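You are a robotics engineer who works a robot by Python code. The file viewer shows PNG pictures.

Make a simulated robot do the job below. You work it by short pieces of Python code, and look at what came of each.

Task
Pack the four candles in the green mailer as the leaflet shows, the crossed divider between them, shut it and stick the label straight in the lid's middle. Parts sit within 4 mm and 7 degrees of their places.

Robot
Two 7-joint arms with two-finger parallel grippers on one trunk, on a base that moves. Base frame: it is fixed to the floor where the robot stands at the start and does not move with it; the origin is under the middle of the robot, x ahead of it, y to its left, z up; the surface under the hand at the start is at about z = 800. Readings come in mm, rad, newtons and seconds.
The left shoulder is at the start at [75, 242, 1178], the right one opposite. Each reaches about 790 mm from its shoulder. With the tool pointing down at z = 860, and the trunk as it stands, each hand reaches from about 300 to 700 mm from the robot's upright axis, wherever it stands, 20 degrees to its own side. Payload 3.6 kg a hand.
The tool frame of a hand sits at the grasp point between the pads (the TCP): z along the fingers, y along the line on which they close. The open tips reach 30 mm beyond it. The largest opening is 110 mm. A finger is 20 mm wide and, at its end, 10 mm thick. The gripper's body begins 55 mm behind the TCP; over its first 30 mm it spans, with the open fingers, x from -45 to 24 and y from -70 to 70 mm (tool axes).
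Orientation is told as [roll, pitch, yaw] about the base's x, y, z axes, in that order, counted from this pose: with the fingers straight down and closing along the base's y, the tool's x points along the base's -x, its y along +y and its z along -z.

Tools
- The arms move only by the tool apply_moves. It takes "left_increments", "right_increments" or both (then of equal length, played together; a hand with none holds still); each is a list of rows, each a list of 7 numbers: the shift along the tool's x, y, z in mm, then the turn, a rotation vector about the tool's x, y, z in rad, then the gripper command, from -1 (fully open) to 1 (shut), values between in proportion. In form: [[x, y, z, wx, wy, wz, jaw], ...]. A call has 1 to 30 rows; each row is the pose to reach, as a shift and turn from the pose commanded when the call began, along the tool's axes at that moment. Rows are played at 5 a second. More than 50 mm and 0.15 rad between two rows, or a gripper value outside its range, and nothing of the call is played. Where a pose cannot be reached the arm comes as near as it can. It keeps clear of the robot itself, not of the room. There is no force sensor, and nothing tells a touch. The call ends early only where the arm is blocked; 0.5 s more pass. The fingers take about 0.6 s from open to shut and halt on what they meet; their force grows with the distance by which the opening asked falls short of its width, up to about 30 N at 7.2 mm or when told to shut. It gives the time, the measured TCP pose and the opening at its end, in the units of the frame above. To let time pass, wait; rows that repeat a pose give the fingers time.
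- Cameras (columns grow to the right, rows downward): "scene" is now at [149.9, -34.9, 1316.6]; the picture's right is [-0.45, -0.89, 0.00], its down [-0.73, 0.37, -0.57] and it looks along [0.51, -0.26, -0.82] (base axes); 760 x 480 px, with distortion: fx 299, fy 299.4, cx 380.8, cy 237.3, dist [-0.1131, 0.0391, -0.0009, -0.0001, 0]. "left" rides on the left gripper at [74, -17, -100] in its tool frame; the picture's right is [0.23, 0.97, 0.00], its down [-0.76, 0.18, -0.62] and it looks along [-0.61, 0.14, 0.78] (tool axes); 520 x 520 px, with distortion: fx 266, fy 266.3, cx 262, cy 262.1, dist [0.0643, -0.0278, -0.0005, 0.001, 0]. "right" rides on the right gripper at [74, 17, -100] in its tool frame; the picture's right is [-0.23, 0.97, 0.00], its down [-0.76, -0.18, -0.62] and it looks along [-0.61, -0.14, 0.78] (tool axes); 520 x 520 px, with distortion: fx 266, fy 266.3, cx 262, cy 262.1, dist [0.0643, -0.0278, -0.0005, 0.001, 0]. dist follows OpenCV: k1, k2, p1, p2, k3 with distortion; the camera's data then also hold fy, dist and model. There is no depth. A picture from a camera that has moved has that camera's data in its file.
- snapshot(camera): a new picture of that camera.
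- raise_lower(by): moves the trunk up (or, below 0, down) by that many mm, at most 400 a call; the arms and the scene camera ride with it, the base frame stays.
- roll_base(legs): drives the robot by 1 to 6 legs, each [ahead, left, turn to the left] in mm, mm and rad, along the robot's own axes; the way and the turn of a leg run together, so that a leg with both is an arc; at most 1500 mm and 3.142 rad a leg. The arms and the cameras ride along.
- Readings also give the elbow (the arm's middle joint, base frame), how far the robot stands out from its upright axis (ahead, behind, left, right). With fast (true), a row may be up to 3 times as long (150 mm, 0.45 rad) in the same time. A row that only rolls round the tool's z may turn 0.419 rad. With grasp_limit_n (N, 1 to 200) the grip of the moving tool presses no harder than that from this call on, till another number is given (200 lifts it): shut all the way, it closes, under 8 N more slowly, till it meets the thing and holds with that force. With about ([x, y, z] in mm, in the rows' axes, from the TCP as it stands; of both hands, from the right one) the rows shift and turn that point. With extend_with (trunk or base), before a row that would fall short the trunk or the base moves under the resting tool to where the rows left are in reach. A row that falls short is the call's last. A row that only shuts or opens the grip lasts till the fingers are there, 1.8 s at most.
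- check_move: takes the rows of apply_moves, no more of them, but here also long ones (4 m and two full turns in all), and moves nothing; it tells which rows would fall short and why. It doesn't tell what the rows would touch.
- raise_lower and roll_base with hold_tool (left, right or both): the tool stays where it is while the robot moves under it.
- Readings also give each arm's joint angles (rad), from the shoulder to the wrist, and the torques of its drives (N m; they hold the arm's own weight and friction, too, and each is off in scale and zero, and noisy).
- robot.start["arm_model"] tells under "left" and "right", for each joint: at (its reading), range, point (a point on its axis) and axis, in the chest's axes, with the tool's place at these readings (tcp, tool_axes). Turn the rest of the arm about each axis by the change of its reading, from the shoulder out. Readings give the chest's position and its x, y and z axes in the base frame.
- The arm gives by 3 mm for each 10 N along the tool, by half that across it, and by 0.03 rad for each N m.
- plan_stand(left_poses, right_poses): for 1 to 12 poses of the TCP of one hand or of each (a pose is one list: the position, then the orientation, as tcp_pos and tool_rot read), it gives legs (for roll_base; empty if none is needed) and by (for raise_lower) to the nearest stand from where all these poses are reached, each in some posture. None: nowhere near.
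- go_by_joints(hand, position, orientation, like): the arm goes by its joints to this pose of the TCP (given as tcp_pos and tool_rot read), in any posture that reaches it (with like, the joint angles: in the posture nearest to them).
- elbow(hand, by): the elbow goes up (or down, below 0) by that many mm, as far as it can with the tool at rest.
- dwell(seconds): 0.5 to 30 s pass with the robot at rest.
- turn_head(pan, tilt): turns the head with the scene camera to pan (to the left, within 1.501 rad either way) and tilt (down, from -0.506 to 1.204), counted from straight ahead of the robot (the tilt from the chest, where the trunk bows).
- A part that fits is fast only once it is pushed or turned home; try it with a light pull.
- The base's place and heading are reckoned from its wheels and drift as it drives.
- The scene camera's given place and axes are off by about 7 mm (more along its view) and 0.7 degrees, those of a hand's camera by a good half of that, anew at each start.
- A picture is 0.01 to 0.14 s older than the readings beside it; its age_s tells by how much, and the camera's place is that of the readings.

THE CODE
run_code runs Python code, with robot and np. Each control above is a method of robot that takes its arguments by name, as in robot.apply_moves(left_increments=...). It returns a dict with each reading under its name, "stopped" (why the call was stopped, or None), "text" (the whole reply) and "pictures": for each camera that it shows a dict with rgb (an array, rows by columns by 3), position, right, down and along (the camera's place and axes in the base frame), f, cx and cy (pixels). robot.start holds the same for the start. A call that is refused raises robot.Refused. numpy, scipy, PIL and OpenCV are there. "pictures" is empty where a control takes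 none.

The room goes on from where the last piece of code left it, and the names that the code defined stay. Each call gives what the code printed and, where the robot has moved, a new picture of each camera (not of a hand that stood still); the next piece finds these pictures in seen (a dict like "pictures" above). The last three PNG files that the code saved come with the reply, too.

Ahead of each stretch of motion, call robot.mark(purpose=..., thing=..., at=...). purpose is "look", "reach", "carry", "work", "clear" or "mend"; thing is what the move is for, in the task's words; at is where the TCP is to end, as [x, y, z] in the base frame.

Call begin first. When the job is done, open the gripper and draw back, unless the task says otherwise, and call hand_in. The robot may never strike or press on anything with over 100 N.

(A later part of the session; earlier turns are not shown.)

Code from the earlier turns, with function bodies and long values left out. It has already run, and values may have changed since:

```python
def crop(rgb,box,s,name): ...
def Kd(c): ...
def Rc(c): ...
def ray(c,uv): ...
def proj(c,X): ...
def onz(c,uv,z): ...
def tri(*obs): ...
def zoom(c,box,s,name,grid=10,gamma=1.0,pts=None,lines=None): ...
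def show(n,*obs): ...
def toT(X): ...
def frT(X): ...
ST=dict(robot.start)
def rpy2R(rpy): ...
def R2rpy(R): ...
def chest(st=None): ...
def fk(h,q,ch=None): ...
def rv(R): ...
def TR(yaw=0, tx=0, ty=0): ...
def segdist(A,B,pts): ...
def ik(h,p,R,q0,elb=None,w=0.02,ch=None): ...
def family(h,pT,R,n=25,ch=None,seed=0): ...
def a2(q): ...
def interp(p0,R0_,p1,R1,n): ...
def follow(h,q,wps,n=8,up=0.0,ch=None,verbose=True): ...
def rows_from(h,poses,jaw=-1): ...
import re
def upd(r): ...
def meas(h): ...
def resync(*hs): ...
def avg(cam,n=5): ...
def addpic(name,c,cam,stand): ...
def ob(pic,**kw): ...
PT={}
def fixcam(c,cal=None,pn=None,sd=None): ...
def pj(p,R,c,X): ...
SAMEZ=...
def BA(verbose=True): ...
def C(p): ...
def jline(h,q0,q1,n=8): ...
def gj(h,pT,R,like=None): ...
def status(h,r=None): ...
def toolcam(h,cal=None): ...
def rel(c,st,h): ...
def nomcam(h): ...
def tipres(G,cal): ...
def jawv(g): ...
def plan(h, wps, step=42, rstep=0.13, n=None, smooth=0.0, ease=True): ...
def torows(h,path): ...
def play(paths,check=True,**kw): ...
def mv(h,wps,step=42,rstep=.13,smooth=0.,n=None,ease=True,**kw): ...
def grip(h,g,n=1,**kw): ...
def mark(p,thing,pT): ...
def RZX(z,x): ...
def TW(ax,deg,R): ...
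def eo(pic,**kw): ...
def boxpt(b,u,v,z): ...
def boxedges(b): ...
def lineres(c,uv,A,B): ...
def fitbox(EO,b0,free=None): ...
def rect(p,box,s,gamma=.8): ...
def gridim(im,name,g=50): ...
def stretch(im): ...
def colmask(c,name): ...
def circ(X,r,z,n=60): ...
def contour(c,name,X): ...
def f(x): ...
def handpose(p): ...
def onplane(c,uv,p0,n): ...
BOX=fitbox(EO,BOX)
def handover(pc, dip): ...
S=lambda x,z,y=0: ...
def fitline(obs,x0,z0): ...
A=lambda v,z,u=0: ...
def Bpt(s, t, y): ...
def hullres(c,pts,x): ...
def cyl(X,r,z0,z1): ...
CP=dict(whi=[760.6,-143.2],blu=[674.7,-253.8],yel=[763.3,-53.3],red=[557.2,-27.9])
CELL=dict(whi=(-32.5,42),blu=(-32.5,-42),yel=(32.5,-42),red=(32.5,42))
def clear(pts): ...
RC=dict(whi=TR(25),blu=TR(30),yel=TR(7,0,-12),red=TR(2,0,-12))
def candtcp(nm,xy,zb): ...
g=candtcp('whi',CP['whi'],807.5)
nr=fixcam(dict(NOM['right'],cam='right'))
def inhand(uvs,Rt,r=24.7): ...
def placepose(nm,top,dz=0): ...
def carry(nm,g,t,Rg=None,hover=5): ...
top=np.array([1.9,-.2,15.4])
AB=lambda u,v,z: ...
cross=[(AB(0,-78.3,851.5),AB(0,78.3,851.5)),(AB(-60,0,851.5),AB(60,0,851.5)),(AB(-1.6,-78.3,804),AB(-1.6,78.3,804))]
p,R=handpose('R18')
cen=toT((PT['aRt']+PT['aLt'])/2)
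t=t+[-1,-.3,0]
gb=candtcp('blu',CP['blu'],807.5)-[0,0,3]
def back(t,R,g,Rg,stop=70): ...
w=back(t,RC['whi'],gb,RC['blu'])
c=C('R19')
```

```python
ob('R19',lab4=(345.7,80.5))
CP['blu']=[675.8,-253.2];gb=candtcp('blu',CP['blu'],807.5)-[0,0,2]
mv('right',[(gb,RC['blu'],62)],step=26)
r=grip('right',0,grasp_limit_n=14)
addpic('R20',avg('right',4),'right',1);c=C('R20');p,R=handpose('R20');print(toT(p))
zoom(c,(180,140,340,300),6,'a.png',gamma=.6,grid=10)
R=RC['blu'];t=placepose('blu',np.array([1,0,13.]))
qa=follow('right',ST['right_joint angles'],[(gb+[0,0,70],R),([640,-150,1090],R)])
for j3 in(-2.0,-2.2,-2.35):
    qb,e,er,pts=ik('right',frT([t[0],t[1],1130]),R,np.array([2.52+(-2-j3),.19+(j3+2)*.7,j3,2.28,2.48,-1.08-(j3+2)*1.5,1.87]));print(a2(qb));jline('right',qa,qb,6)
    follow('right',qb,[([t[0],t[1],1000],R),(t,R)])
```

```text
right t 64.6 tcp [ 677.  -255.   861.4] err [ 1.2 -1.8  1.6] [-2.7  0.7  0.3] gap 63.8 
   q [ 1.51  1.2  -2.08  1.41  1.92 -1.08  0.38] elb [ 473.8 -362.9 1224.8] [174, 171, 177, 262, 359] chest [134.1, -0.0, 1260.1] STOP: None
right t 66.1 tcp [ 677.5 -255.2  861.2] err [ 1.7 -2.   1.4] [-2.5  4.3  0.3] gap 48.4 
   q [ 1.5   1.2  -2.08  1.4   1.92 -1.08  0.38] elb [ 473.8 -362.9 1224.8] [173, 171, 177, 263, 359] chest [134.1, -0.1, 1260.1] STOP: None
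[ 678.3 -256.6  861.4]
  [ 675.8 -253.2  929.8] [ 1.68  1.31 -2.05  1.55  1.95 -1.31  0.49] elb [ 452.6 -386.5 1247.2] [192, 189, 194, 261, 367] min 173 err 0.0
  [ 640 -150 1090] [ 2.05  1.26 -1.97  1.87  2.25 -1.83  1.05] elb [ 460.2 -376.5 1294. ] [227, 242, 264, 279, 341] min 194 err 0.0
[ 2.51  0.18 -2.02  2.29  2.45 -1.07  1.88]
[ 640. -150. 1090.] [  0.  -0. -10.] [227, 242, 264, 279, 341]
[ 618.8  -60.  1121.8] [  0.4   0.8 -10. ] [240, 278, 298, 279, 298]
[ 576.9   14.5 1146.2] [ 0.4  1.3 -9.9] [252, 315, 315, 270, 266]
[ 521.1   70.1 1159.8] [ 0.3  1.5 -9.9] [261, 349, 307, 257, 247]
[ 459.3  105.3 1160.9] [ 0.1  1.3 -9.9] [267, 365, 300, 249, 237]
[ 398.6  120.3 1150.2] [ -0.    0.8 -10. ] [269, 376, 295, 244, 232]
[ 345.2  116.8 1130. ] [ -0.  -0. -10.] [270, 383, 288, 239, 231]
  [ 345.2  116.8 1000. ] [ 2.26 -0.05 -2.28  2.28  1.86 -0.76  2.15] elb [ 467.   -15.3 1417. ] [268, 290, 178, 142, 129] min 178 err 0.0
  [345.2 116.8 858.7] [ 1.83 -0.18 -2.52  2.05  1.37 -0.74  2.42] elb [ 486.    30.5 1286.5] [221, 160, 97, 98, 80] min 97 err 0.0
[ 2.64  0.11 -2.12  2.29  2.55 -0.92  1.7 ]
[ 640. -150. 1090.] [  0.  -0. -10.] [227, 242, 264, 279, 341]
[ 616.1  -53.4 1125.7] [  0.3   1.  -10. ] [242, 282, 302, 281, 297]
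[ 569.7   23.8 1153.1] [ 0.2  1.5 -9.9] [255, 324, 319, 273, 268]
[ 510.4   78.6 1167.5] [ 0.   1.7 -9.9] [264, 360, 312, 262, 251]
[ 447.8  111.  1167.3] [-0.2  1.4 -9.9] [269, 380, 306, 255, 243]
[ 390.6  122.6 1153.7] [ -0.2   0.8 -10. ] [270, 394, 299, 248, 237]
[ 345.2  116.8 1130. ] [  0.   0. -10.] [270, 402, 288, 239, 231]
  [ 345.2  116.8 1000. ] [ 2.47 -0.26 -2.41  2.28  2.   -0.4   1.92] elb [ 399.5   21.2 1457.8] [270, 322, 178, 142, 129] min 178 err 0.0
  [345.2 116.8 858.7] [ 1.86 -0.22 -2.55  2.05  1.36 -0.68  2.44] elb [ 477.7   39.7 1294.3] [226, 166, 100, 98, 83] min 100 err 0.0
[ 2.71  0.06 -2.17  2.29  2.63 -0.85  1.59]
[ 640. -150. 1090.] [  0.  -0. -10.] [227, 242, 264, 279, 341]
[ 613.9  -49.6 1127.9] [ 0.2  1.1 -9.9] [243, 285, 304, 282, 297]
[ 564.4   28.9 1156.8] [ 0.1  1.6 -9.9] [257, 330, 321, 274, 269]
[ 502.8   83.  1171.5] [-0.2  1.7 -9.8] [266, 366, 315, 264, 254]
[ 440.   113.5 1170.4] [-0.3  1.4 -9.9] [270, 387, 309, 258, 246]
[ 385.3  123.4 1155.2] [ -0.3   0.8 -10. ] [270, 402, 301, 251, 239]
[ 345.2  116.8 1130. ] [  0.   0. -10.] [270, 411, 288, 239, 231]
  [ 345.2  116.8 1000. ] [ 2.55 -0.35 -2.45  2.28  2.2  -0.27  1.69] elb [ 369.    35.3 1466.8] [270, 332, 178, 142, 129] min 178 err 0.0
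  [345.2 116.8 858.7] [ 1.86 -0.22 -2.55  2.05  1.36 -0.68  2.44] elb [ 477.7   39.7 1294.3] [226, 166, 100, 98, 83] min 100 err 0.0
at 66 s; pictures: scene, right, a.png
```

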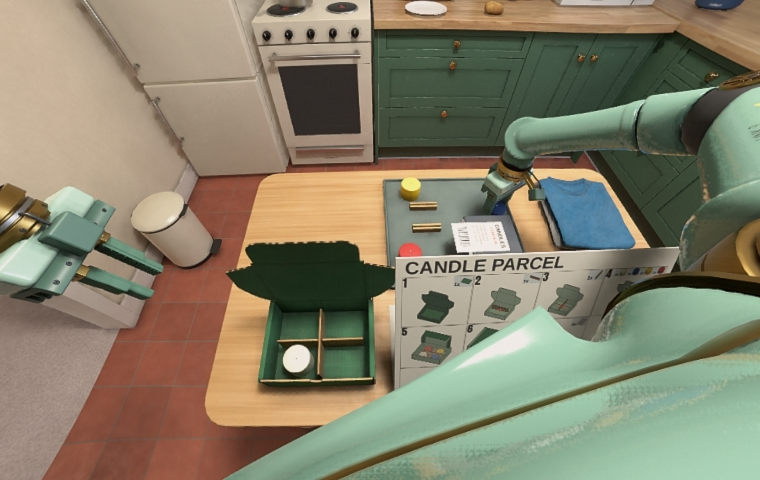

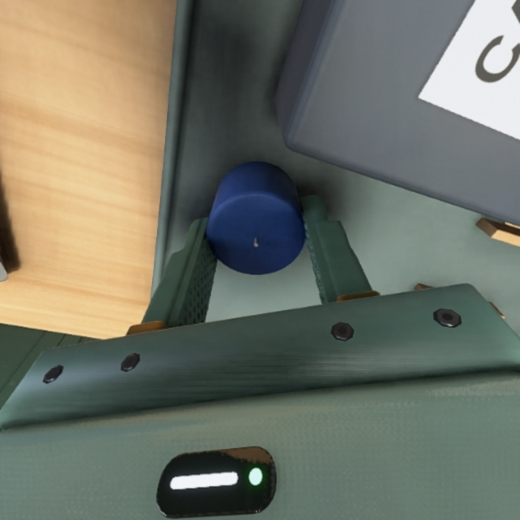

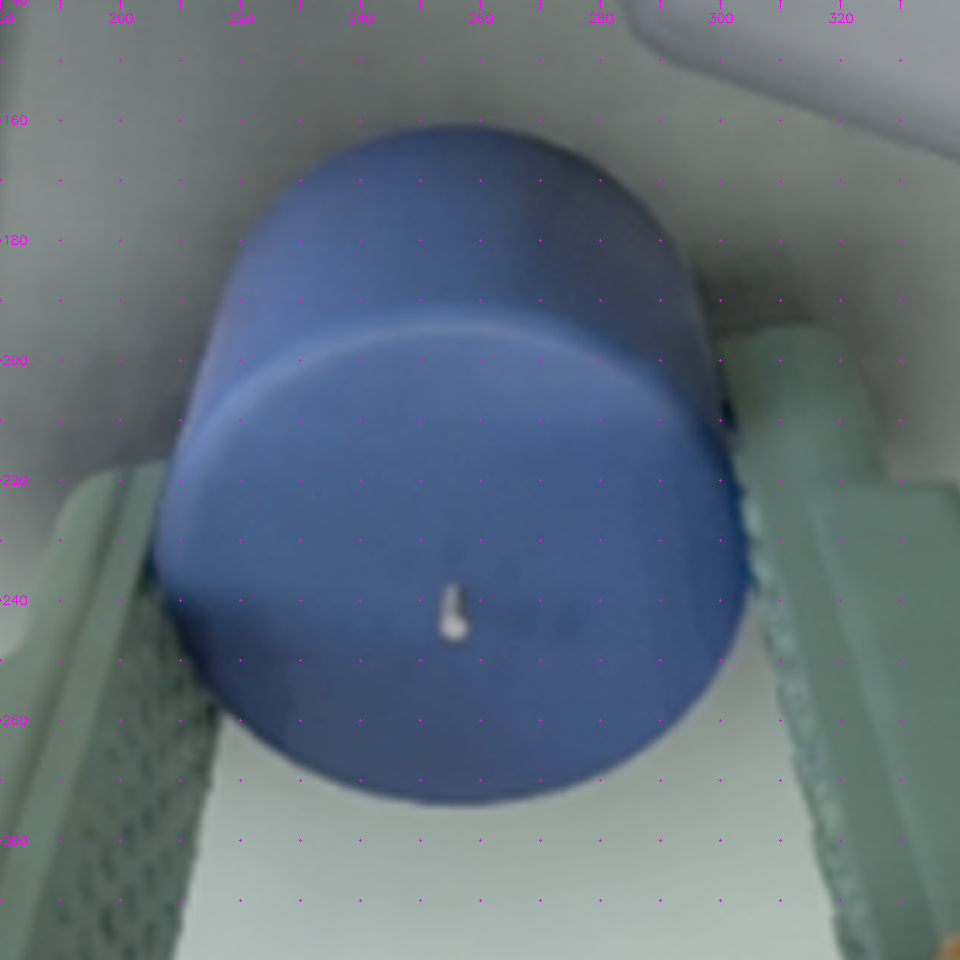

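```python
def topfromwick(uv,ztcp,Rt):
    up=Rt.T@[0,0,1.];return onplane(nr,uv,-up*(ztcp-848.0),up)
print(topfromwick((255.6,235.5),863.4,RC['whi']))
top=topfromwick((255.5,238.5),861.3,RC['blu']);print(top)
t=placepose('blu',top);t[2]=861.3-4-.8;print(t)
mark('carry','blue candle',t)
R=RC['blu']
mv('right',[(gb+[0,0,70],R,0),([645,-170,1085],R,0)],smooth=.8)
qb=ik('right',frT([t[0],t[1],1130]),R,np.array([2.64,0.11,-2.12,2.29,2.55,-0.92,1.7]))[0]
gj('right',[t[0],t[1],1130],R,qb)
follow('right',ST['right_joint angles'],[([t[0],t[1],1000],R),(t,R)])
```

```text
[ 1.3 -0.5 15.4]
[ 0.9 -0.6 13.3]
[344.8 117.3 856.5]
right t 68.1 tcp [ 646.2 -170.8 1084.5] err [ 1.2 -0.8 -0.5] [-2.7  0.7  0.3] gap 48.6 
   q [ 2.05  1.3  -1.98  1.85  2.24 -1.83  0.99] elb [ 452.3 -386.7 1288.4] [224, 235, 256, 280, 355] chest [132.7, -0.0, 1259.5] STOP: None
Traceback (most recent call last):
  File "code58", line 11, in <module>
    gj('right',[t[0],t[1],1130],R,qb)
    ~~^^^^^^^^^^^^^^^^^^^^^^^^^^^^^^^
  File "code16", line 11, in gj
    r=upd(robot.go_by_joints(**kw));CMD[h]=(frT(pT),R);status(h,r);return r
          ~~~~~~~~~~~~~~~~~~^^^^^^
Refused: it found no way there; nothing moved
at 68 s; pictures: scene, right
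```

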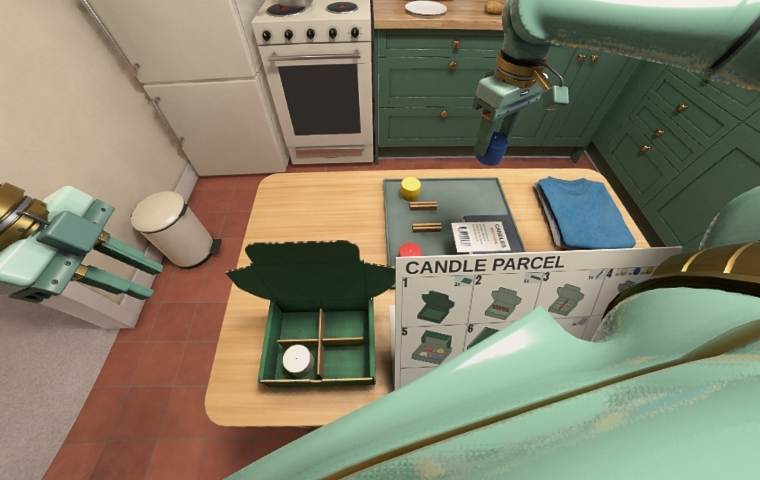

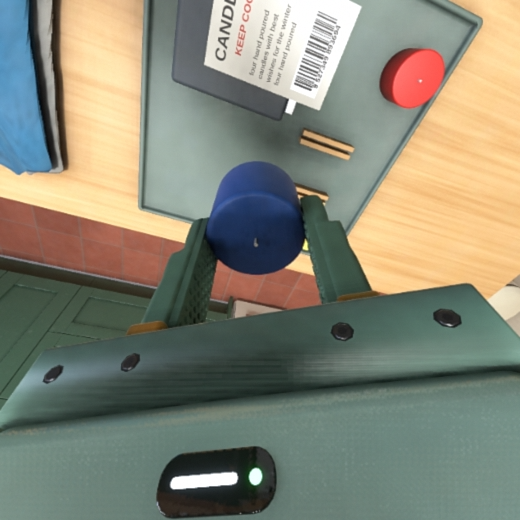

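```python
addpic('R21',avg('right',4),'right',1)
w=[([520,50,1130],R,0),([390,t[1],1125],R,0),([t[0]+10,t[1],1060],R,0),([t[0],t[1],975],R,0)]
follow('right',ST['right_joint angles'],[(a,b) for a,b,_ in w]+[(t,R)],n=4)
r=mv('right',w,smooth=.9)
follow('right',ST['right_joint angles'],[(t,R)])
```

```text
[ 520   50 1130] [ 2.14  0.72 -1.92  2.07  2.37 -1.66  1.65] elb [ 520.8 -236.  1364.9] [251, 323, 283, 232, 221] min 231 err 0.0
  [ 390.   117.3 1125. ] [ 2.18  0.36 -1.85  2.21  2.35 -1.46  2.03] elb [ 513.3 -129.9 1401.7] [261, 331, 276, 225, 210] min 254 err 0.0
  [ 354.8  117.3 1060. ] [ 2.06  0.25 -1.93  2.29  2.09 -1.33  2.21] elb [ 520.6  -88.  1369.1] [253, 283, 223, 178, 166] min 223 err 0.0
  [344.8 117.3 975. ] [ 1.85  0.16 -2.08  2.25  1.77 -1.28  2.33] elb [ 529.4  -57.6 1303.4] [226, 209, 152, 130, 116] min 152 err 0.0
  [344.8 117.3 856.5] [ 1.55  0.12 -2.24  2.04  1.44 -1.22  2.32] elb [ 523.9  -46.7 1204.1] [164, 108, 58, 98, 53] min 58 err 0.0
NOT PLAYED: right hand would fall short: row 13, 14, 15, 16 (row 13: the arm would meet the robot's body; short by 38.0 mm and 0.0 rad; the last pose is in reach with the trunk moved by 50.0 mm; with extend_with the robot looks for a place from which the rows are in reach)
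  [344.8 117.3 856.5] [ 1.37  0.23 -2.06  2.04  1.46 -1.47  2.29] elb [ 522.6  -83.9 1154.9] [128, 81, 33, 98, 48] min 33 err 0.0
at 68 s; pictures: scene
```

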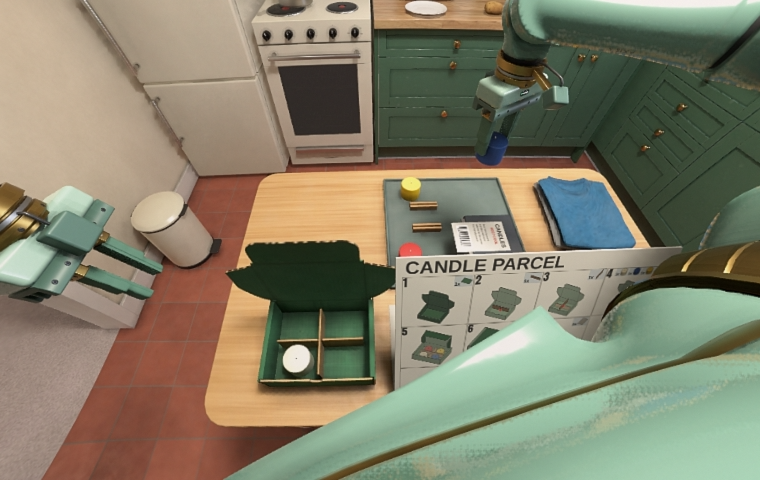

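```python
def chk(h,wps,**k):
    path=plan(h,[(a,b,0) for a,b in wps],step=k.get('step',45),ease=False)[:30]
    tx=robot.check_move(**{h+'_increments':torows(h,path)})['text']
    m=re.search(r'\(row (\d+): ([^;]*); short by ([\d.]+)',tx)
    return (toT(path[int(m[1])-1][0]),m[2],m[3]) if m else tx
for yw in(30,15,0):
  for z in(1060,1000,950,900,857):
    Ry=TR(yw)
    print(yw,z,chk('right',[([520,50,1130],Ry),([410,117,1125],Ry),([405,117,z],Ry),([345,117,z],Ry),([300,117,z],Ry)]))
```

```text
30 1060 (array([ 342.8,  117. , 1060. ]), "the arm would meet the robot's body", '30.0')
30 1000 (array([ 344.,  117., 1000.]), "the arm would meet the robot's body", '29.0')
30 950 (array([344.4, 117. , 950. ]), "the arm would meet the robot's body", '15.0')
30 900 (array([300., 117., 900.]), "the arm would meet the robot's body", '37.0')
30 857 (array([300., 117., 857.]), "the arm would meet the robot's body", '4.0')
15 1060 (array([ 342.8,  117. , 1060. ]), "the arm would meet the robot's body", '28.0')
15 1000 (array([ 344.,  117., 1000.]), "the arm would meet the robot's body", '27.0')
15 950 (array([344.4, 117. , 950. ]), "the arm would meet the robot's body", '14.0')
15 900 (array([300., 117., 900.]), "the arm would meet the robot's body", '35.0')
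15 857 (array([300., 117., 857.]), "the arm would meet the robot's body", '4.0')
0 1060 (array([ 342.8,  117. , 1060. ]), "the arm would meet the robot's body", '16.0')
0 1000 (array([ 344.,  117., 1000.]), "the arm would meet the robot's body", '15.0')
0 950 (array([300., 117., 950.]), "the arm would meet the robot's body", '47.0')
0 900 (array([300., 117., 900.]), "the arm would meet the robot's body", '20.0')
0 857 (array([300., 117., 857.]), "the arm would meet the robot's body", '4.0')
at 68 s; pictures: scene
```

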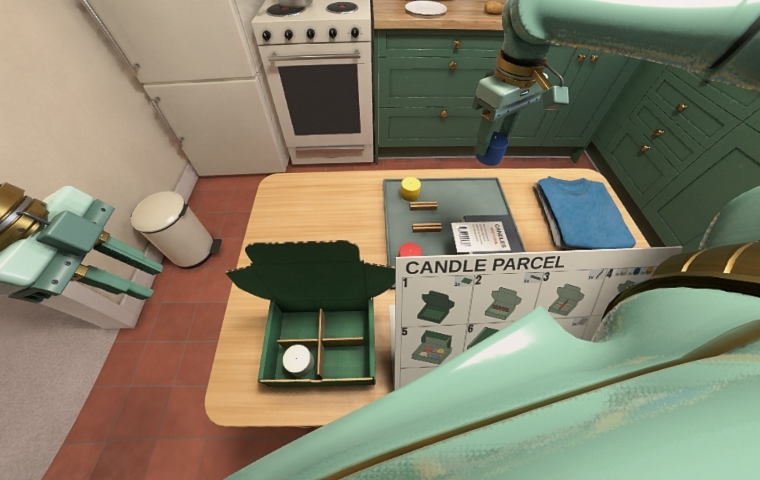

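```python
pa=[385,140,1125]
qb=ik('right',frT(pa),R,np.array([2.66,0.08,-2.2,2.12,2.6,-0.95,1.6]))[0];print(a2(qb));jline('right',ST['right_joint angles'],qb,6)
try:
    gj('right',pa,R,qb)
    w=[([380,138,1000],R,0),([368,124,955],R,0),([t[0]+2,t[1],918],R,0),([t[0],t[1],895],R,0),(t+[0,0,5],R,0)]
    follow('right',ST['right_joint angles'],[(a,b) for a,b,_ in w],n=4);print(chk('right',[(a,b) for a,b,_ in w],step=20))
except robot.Refused as e: print(e)
```

```text
[ 2.59  0.09 -2.21  2.14  2.59 -0.95  1.56]
[ 644.3 -170.3 1084.4] [ -0.  -0. -10.] [224, 235, 256, 280, 355]
[ 628.   -72.2 1116.3] [  0.2   0.9 -10. ] [240, 275, 295, 284, 308]
[ 589.8    8.9 1141.7] [ 0.1  1.4 -9.9] [253, 317, 321, 277, 273]
[ 538.2   70.4 1156.1] [-0.1  1.5 -9.9] [263, 355, 312, 263, 250]
[ 481.8  111.6 1157.6] [-0.3  1.2 -9.9] [269, 374, 303, 253, 236]
[ 428.6  134.  1146.4] [ -0.2   0.7 -10. ] [270, 386, 295, 246, 224]
[ 385.  140. 1125.] [  0.  -0. -10.] [270, 393, 285, 236, 212]
right t 70.7 tcp [ 384.6  140.6 1125.1] err [-0.4  0.6  0.1] [-2.6 -1.5 -1.7] gap 48.6 
   q [ 2.57  0.1  -2.19  2.15  2.56 -0.97  1.6 ] elb [ 430.5  -81.2 1494.9] [272, 391, 286, 237, 213] chest [133.4, 0.9, 1261.9] STOP: None
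  [ 380  138 1000] [ 2.37 -0.16 -2.43  2.15  2.12 -0.55  1.76] elb [ 433.8    5.  1441.5] [272, 310, 179, 143, 103] min 179 err 0.0
  [368 124 955] [ 2.32 -0.32 -2.55  2.17  1.82 -0.34  1.99] elb [ 415.4   44.5 1419.3] [272, 282, 142, 117, 87] min 142 err 0.0
  [346.8 117.3 918. ] [ 2.16 -0.33 -2.55  2.17  1.46 -0.44  2.39] elb [ 432.9   56.4 1377.6] [267, 242, 128, 111, 102] min 128 err 0.0
  [344.8 117.3 895. ] [ 2.03 -0.29 -2.55  2.12  1.4  -0.55  2.44] elb [ 453.9   51.4 1344.9] [255, 212, 120, 106, 104] min 120 err 0.0
  [344.8 117.3 861.5] [ 1.86 -0.22 -2.55  2.05  1.36 -0.68  2.44] elb [ 476.7   40.1 1297.4] [229, 169, 102, 99, 85] min 102 err 0.0
every row is in reach
at 71 s; pictures: scene, right
```

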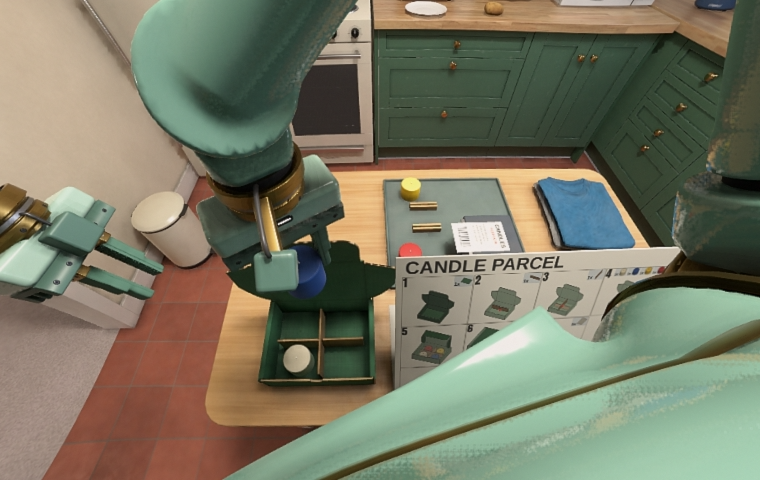

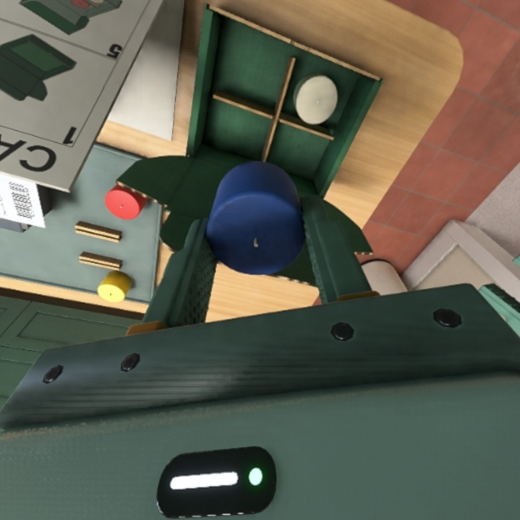

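```python
addpic('R22',avg('right',5),'right',1)
r=mv('right',w,smooth=.6,step=38)
addpic('R23',avg('right',5),'right',1);c=C('R23');p,Rh=handpose('R23');print(toT(p),toT(p+Rh@top),boxpt(BOX,*CELL['blu'],0))
zoom(c,(0,0,520,330),2.6,'a.png',gamma=.6,lines=list(boxedges(BOX).values())+cross,grid=10)
```

```text
right t 72.9 tcp [346.2 115.1 862.7] err [ 1.5 -2.2  1.2] [-2.6 -1.5 -1.7] gap 48.6 
   q [ 1.75 -0.07 -2.44  2.05  1.41 -0.9   2.38] elb [ 504.4    2.6 1264.8] [207, 145, 87, 97, 75] chest [132.4, 0.1, 1262.0] STOP: None
[346.8 115.4 861.1] [346.3 114.4 847.8] [344.3 116.3   0. ]
at 73 s; pictures: scene, right, a.png
```

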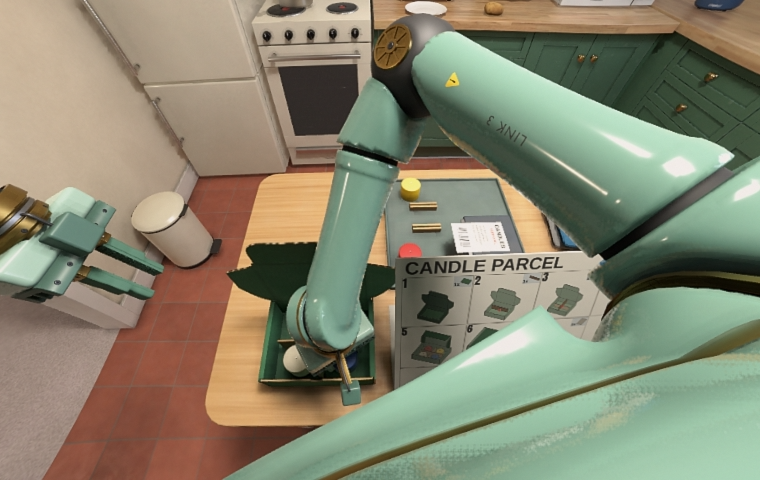

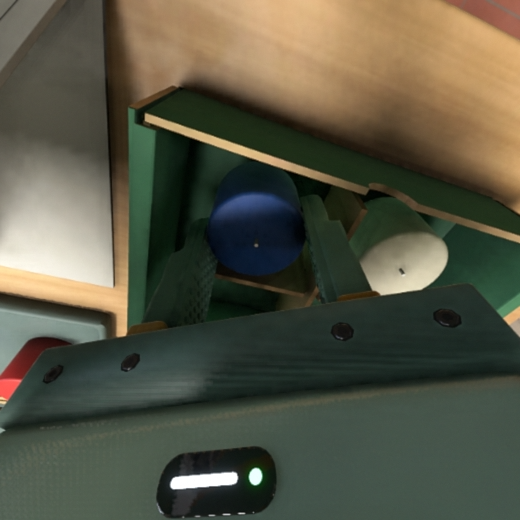

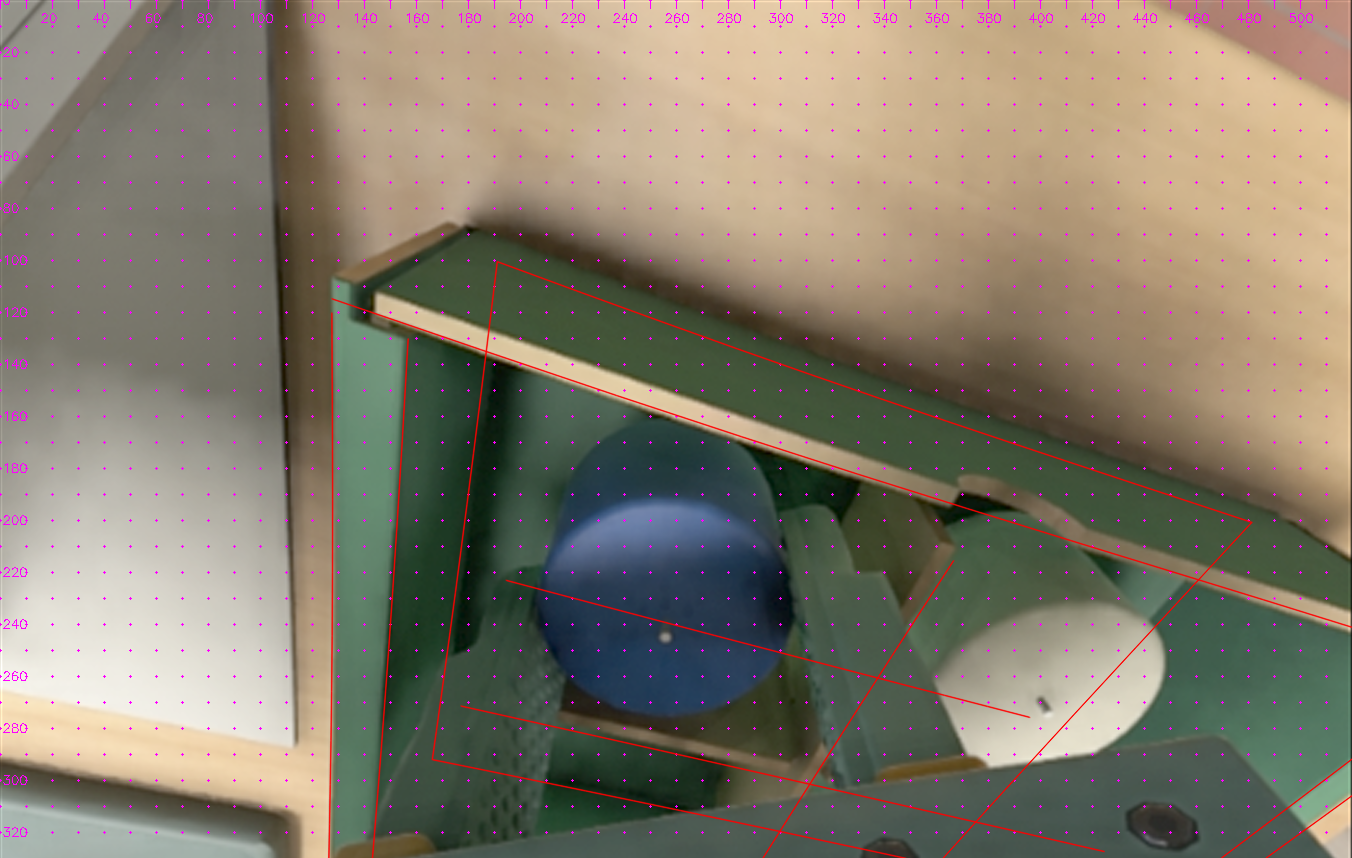

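```python
ob('R23',wFR=(144.5,116.2),base=(113.8,286.8),bF=(363.5,209.5),wB=(403,274));ob('R18',bF=(172.7,154.6));ob('S19',bF=(317.8,374.3),wB=(295.9,358),wFL=(259.6,380.4),wFR=(372.3,378.2),fBL=(282,312.2))
for k in('bF',): SAMEZ[-1].append(k)
BA(verbose=('aRt','aLt','bF','wB','wFL','wFR'))
p,Rh=handpose('R23');d=boxpt(BOX,*CELL['blu'],0)+[.3,.1,0]-toT(p+Rh@top);print(toT(p),d)
```

```text
rms 0.26 stand {0: array([ 0.3,  0.3, -1.5])}
scene [-0.4  0.6 -0.1  2.9  7.6 -0.6] +- [1.2 1.  0.8 1.7 2.  1.6]
left [-1.4 -1.  -2.4 -0.6  1.3  5.7] +- [0.4 0.3 0.5 1.6 1.7 1.4]
right [ 1.3 -0.9  0.7 -6.2  9.7  2.2] +- [0.4 0.3 0.4 1.6 1.8 1.3]
  outlier L0 lLt [1.3 0.6]
  outlier R0 lLt [0.2 1.1]
wFL      [307.1 254.8 860.8] [0.5 0.5 0.8]
wFR      [303.5  64.  860.7] [0.4 0.5 0.9]
aRt      [377.9  78.5 847.9] [0.4 0.6 0.8]
aLt      [380.  238.8 847.6] [0.7 0.5 0.8]
bF       [317.3 158.8 847.6] [0.5 0.4 0.8]
wB       [345.3 198.6 849.9] [1.2 0.8 1.5]
[347.1 115.5 862.5] [  -2.     1.9 -849.2]
at 73 s; pictures: none, as the robot has not moved
```

```python
t=t+[-1.7,1.6,0];t[2]=855.5
mv('right',[(t+[0,0,3.5],R,0),(t,R,0)],n=3,ease=False)
mark('clear','blue candle',t+[0,0,60])
grip('right',55,n=2)
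Ry=RC['yel'];gy=candtcp('yel',CP['yel'],807.5)-[0,0,2]
w=[(t+[0,0,42],R,55),([348,t[1],922],R,55),([370,126,957],R,58),([383,138,1005],R,62),([392,135,1112],R,66),([510,60,1115],Ry,66),([680,-30,1020],Ry,66),(gy+[-6,0,70],Ry,66)]
q=follow('right',ST['right_joint angles'],[(a,b) for a,b,_ in w]+[(gy,Ry)],n=3)
mark('reach','yellow candle',gy)
r=mv('right',w,smooth=.6)
addpic('R24',avg('right',4),'right',1);c=C('R24');addpic('S24',avg('scene',6),'scene',1)
zoom(c,(150,60,380,290),4,'a.png',lines=cyl(frT([*CP['yel'],0]),24.6,807.5,848.3),grid=0)
zoom(C('S24'),(255,290,385,390),9,'b.png',gamma=.7,lines=cyl(AB(-32.5,42,0),24.6,844.5,844.5)+cyl(AB(-32.5,-42,0),24.6,844.5,844.5))
```

```text
right t 74.0 tcp [343.6 118.7 855.5] err [ 0.6 -0.2 -0. ] [-2.6 -1.5 -1.7] gap 48.6 
   q [ 1.68 -0.02 -2.38  2.03  1.42 -1.01  2.37] elb [ 512.3  -11.2 1242.3] [192, 129, 79, 100, 67] chest [133.0, 0.1, 1260.9] STOP: None
right t 74.8 tcp [342.8 119.  856.9] err [-0.2  0.2  1.4] [-2.6 -1.5 -1.7] gap 55.6 
   q [ 1.68 -0.02 -2.38  2.04  1.43 -1.01  2.37] elb [ 511.7   -8.7 1246.7] [192, 130, 80, 100, 68] chest [133.1, -0.1, 1260.9] STOP: None
  [343.1 118.9 897.5] [ 1.79  0.   -2.32  2.12  1.52 -1.02  2.36] elb [ 513.9  -14.1 1279.7] [215, 166, 105, 109, 95] min 88 err 0.0
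  [348.  118.9 922. ] [ 1.86  0.03 -2.29  2.16  1.59 -1.02  2.32] elb [ 515.2  -21.6 1302.1] [228, 189, 120, 113, 100] min 110 err 0.0
  [370 126 957] [ 1.95  0.09 -2.24  2.16  1.74 -1.04  2.18] elb [ 518.   -40.9 1331.6] [241, 223, 142, 118, 86] min 127 err 0.0
  [ 383  138 1005] [ 2.05  0.14 -2.15  2.15  1.95 -1.09  2.06] elb [ 513.7  -56.8 1364.7] [253, 263, 182, 145, 105] min 155 err 0.0
  [ 392  135 1112] [ 2.27  0.26 -1.99  2.16  2.34 -1.27  1.91] elb [ 495.9 -104.5 1427.1] [268, 342, 270, 221, 197] min 209 err 0.0
  [ 510   60 1115] [ 2.39  0.55 -2.23  2.22  2.1  -1.28  2.12] elb [ 495.1 -202.  1431.7] [268, 351, 251, 202, 193] min 251 err 0.0
  [ 680  -30 1020] [ 2.07  0.82 -2.33  1.77  1.89 -1.18  1.52] elb [ 522.  -265.9 1333.5] [241, 290, 267, 252, 250] min 238 err 0.0
  [752.9 -53.8 929.3] [ 1.76  0.73 -2.26  1.33  1.9  -1.    1.17] elb [ 540.8 -234.9 1266.5] [207, 244, 257, 301, 300] min 207 err 0.0
  [758.9 -53.8 859.3] [ 1.57  0.65 -2.24  1.13  1.88 -0.87  1.07] elb [ 543.5 -209.2 1218.8] [177, 206, 228, 301, 286] min 177 err 0.0
right t 79.4 tcp [753.5 -55.1 929.3] err [ 0.5 -1.3 -0. ] [ 0.2 -1.5  1.7] gap 65.3 
   q [ 1.67  0.78 -2.09  1.33  1.82 -1.1   1.2 ] elb [ 537.6 -245.5 1247.8] [197, 228, 246, 300, 300] chest [132.2, -0.2, 1263.1] STOP: None
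at 79 s; pictures: scene, right, a.png, b.png
```

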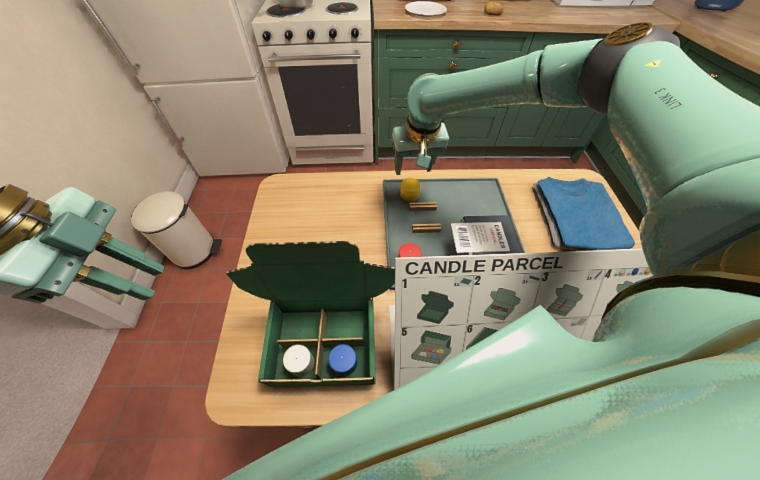

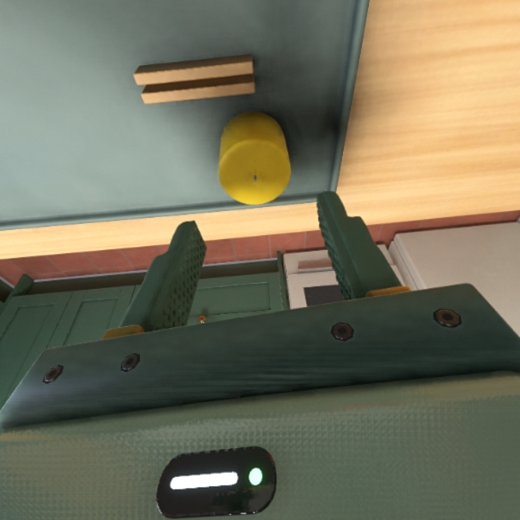

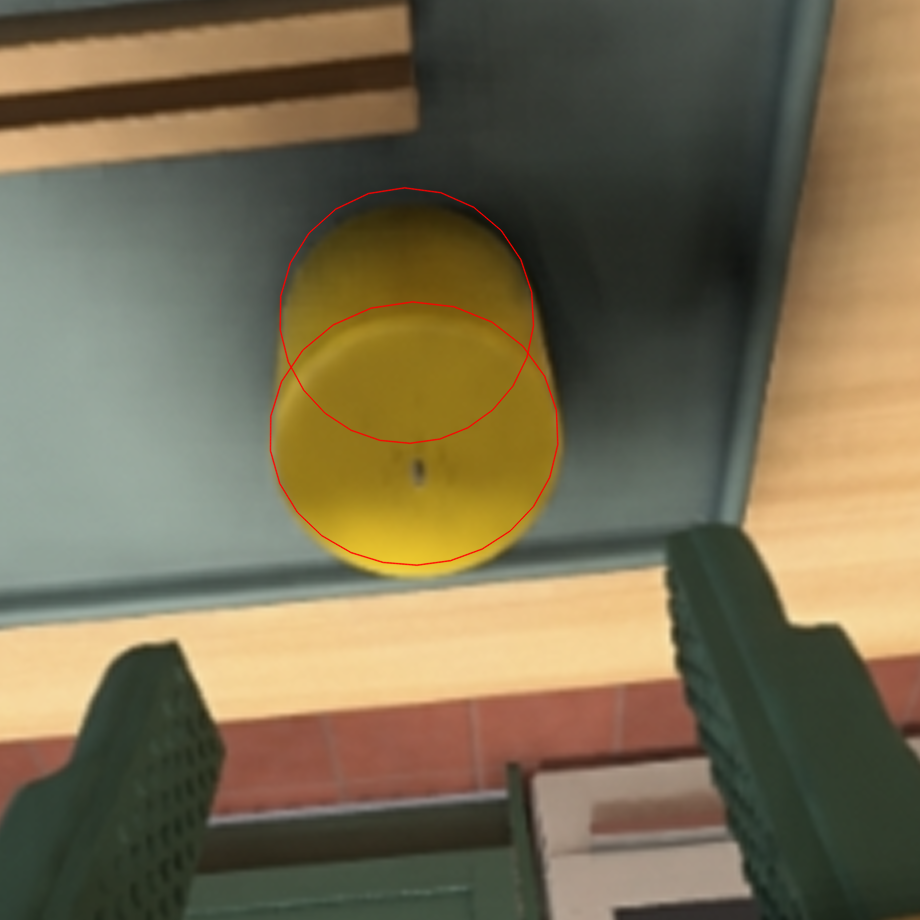

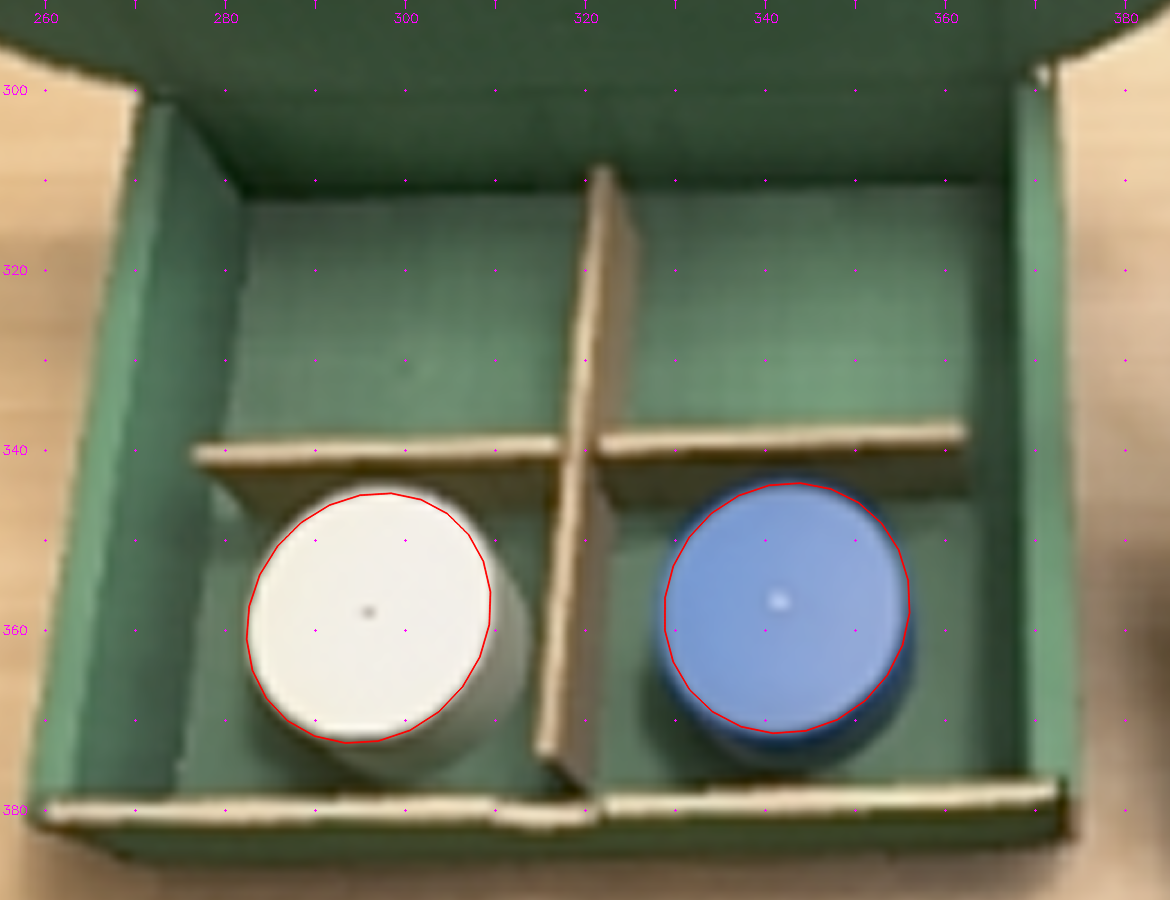

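```python
CP['yel']=[764.2,-53.0];gy=candtcp('yel',CP['yel'],807.5)+[0,0,.5]
mv('right',[(gy,Ry,62)],step=26)
r=grip('right',0,grasp_limit_n=14)
addpic('R25',avg('right',4),'right',1);c=C('R25');p,Rh=handpose('R25');print(toT(p))
zoom(c,(180,140,340,300),6,'a.png',gamma=.7,grid=10)
```

```text
right t 80.7 tcp [759.2 -53.3 862.1] err [-0.6  0.2  0.3] [-0.2  1.4  0.7] gap 62.9 
   q [ 1.49  0.69 -2.05  1.14  1.78 -0.98  1.1 ] elb [ 538.5 -220.4 1203.9] [168, 193, 220, 300, 286] chest [132.3, -0.3, 1263.1] STOP: None
right t 82.1 tcp [759.7 -53.1 862.5] err [-0.1  0.4  0.7] [-0.4  3.4  0.7] gap 48.4 
   q [ 1.52  0.69 -2.09  1.15  1.8  -0.96  1.1 ] elb [ 542.5 -219.1 1210. ] [169, 195, 222, 300, 285] chest [132.9, 1.4, 1260.2] STOP: None
[760.8 -53.4 863.4]
at 82 s; pictures: scene, right, a.png
```

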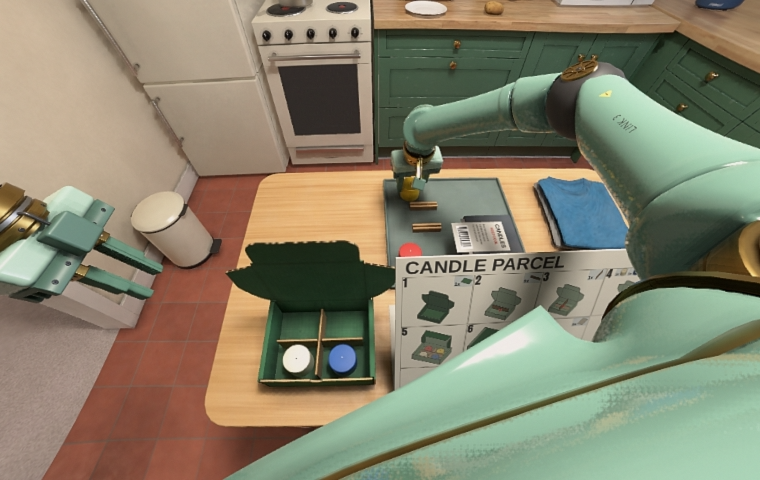

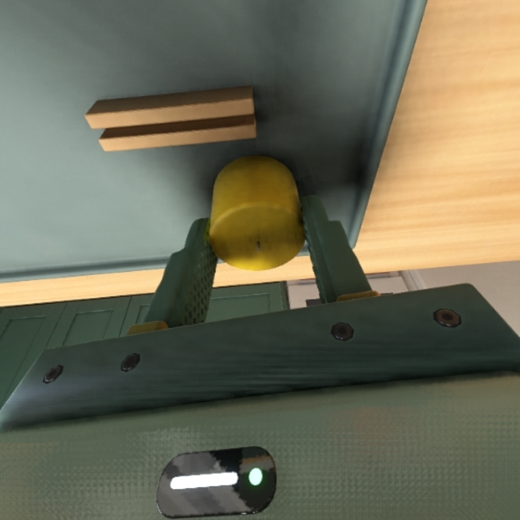

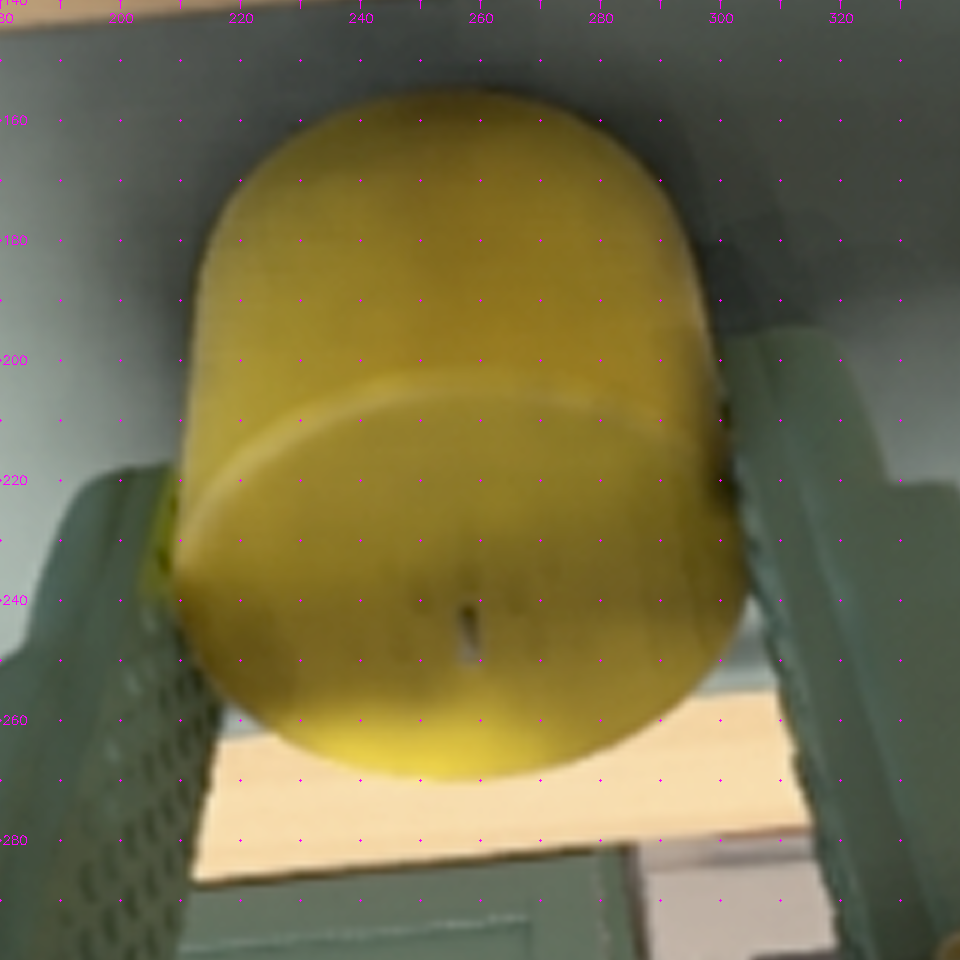

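```python
zp=862.9;top=topfromwick((257.8,242),zp,Ry);print(top)
CELL['yel']=(32.5,-42.3);CELL['red']=(32.5,42.8)
t=placepose('yel',top);t[2]=zp-4-.8;print(t)
mark('carry','yellow candle',t)
mv('right',[(gy+[-4,0,60],Ry,0),([680,-30,1075],Ry,0)],smooth=.8)
pa=[402,135,1128]
qb=ik('right',frT(pa),Ry,np.array([2.68,0.08,-2.22,2.2,2.5,-0.95,2.1]))[0];print(a2(qb));jline('right',ST['right_joint angles'],qb,6)
try:
    gj('right',pa,Ry,qb)
    w=[([397,125,1030],Ry,0),([399,117,950],Ry,0),([t[0]-1,t[1],900],Ry,0),(t+[0,0,22],Ry,0)]
    follow('right',ST['right_joint angles'],[(a,b) for a,b,_ in w]+[(t,Ry)],n=4);print(chk('right',[(a,b) for a,b,_ in w]+[(t,Ry)],step=20))
except robot.Refused as e: print(e)
```

```text
[-3.2 -0.4 15.9]
[402.8 114.7 858.1]
right t 84.2 tcp [ 679.6  -30.2 1074.8] err [-0.4 -0.2 -0.2] [-0.4  3.4  0.7] gap 48.3 
   q [ 2.07  0.9  -2.11  1.78  2.   -1.45  1.56] elb [ 513.7 -285.7 1333.8] [240, 290, 297, 276, 274] chest [132.7, 1.3, 1260.6] STOP: None
[ 2.69  0.02 -2.24  2.22  2.37 -0.88  2.13]
[ 678.1  -28.9 1075.1] [ 2.   0.2 -9.8] [240, 290, 297, 276, 274]
[ 638.4   42.2 1108.6] [ 2.1  1.1 -9.7] [253, 324, 297, 264, 249]
[ 588.1   94.7 1133.1] [ 1.9  1.6 -9.7] [263, 348, 294, 255, 235]
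[ 533.7  128.6 1146.5] [ 1.8  1.7 -9.7] [269, 368, 294, 251, 228]
[ 481.5  145.2 1148.8] [ 1.7  1.5 -9.7] [271, 384, 293, 248, 223]
[ 436.5  146.5 1141.7] [ 1.8  1.  -9.8] [271, 397, 290, 242, 219]
[ 402.  135. 1128.] [ 2.1  0.3 -9.8] [271, 407, 283, 234, 215]
right t 86.2 tcp [ 403.3  135.1 1126.8] err [ 1.3  0.1 -1.2] [-1.8 -1.8 -2.7] gap 48.3 
   q [ 2.68  0.03 -2.23  2.22  2.37 -0.9   2.16] elb [ 396.6  -74.1 1516.9] [271, 405, 285, 235, 216] chest [132.9, 1.5, 1260.5] STOP: None
  [ 397  125 1030] [ 2.54 -0.21 -2.41  2.27  1.88 -0.57  2.47] elb [ 393.     2.3 1478. ] [271, 344, 195, 151, 131] min 195 err 0.0
  [399 117 950] [ 2.28 -0.3  -2.54  2.21  1.41 -0.59  2.89] elb [ 423.6   43.  1409.7] [271, 271, 132, 104, 81] min 132 err 0.0
  [401.8 114.7 900. ] [ 2.01 -0.19 -2.55  2.13  1.32 -0.82  2.95] elb [ 474.5   28.6 1340.2] [250, 206, 105, 91, 75] min 105 err 0.0
  [402.8 114.7 880.1] [ 1.92 -0.15 -2.55  2.08  1.3  -0.88  2.94] elb [ 486.4   22.7 1313.3] [236, 183, 94, 88, 75] min 94 err 0.0
  [402.8 114.7 858.1] [ 1.82 -0.13 -2.55  2.03  1.27 -0.94  2.94] elb [ 494.9   16.9 1284.7] [219, 157, 82, 87, 64] min 82 err 0.0
every row is in reach
at 86 s; pictures: scene, right
```

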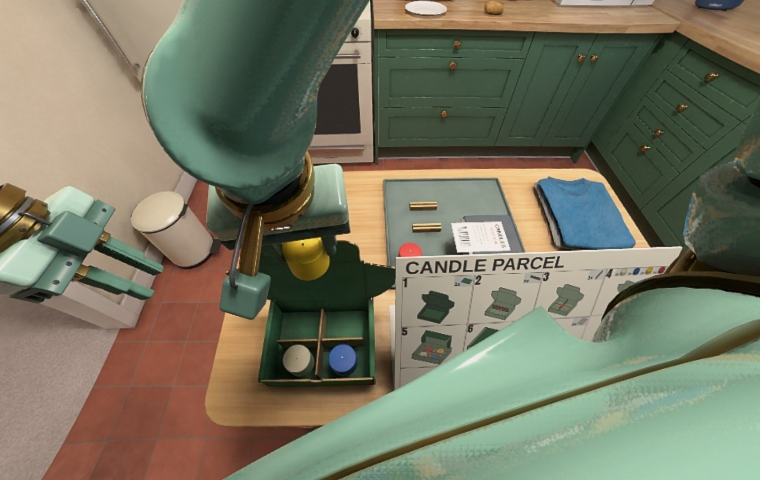

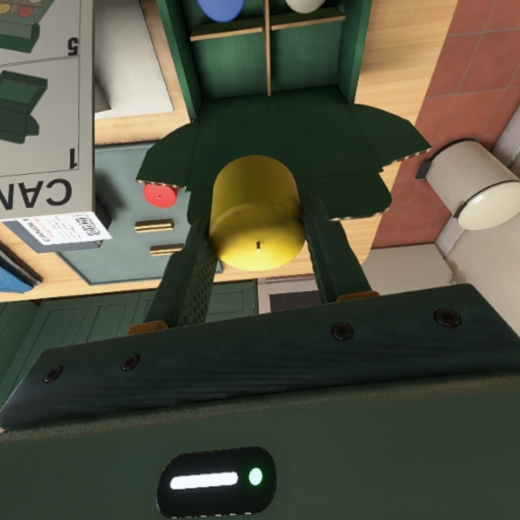

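```python
addpic('R26',avg('right',5),'right',1)
Ry=RC['yel']=TR(13,0,-12);t=placepose('yel',top);t[2]=zp-4-.8;print(t)
w=[([397,125,1030],Ry,0),([399,117,950],Ry,0),([t[0]-1,t[1],905],Ry,0),(t+[0,0,22],Ry,0)]
r=mv('right',w,smooth=.6,step=38)
addpic('R27',avg('right',5),'right',1);c=C('R27');p,Rh=handpose('R27');print(toT(p),toT(p+Rh@top),boxpt(BOX,*CELL['yel'],0))
zoom(c,(0,0,520,330),2.6,'a.png',gamma=.6,lines=list(boxedges(BOX).values())+cross,grid=10)
follow('right',ST['right_joint angles'],[(t,Ry)])
```

```text
[402.9 114.  858.1]
right t 88.5 tcp [402.9 115.2 878.8] err [-0.1  1.2 -1.3] [-2.7  2.9 -1.4] gap 48.3 
   q [ 1.77  0.04 -2.4   2.09  1.33 -1.14  2.77] elb [ 523.2  -25.6 1272.2] [210, 158, 80, 86, 69] chest [133.5, 0.2, 1260.3] STOP: None
[404.2 114.3 880.6] [410.5 115.3 865.7] [409.3 115.    0. ]
  [402.9 114.  858.1] [ 1.71  0.03 -2.42  2.04  1.27 -1.13  2.78] elb [ 519.6  -23.2 1252. ] [197, 138, 65, 83, 54] min 65 err 0.0
at 88 s; pictures: scene, right, a.png
```

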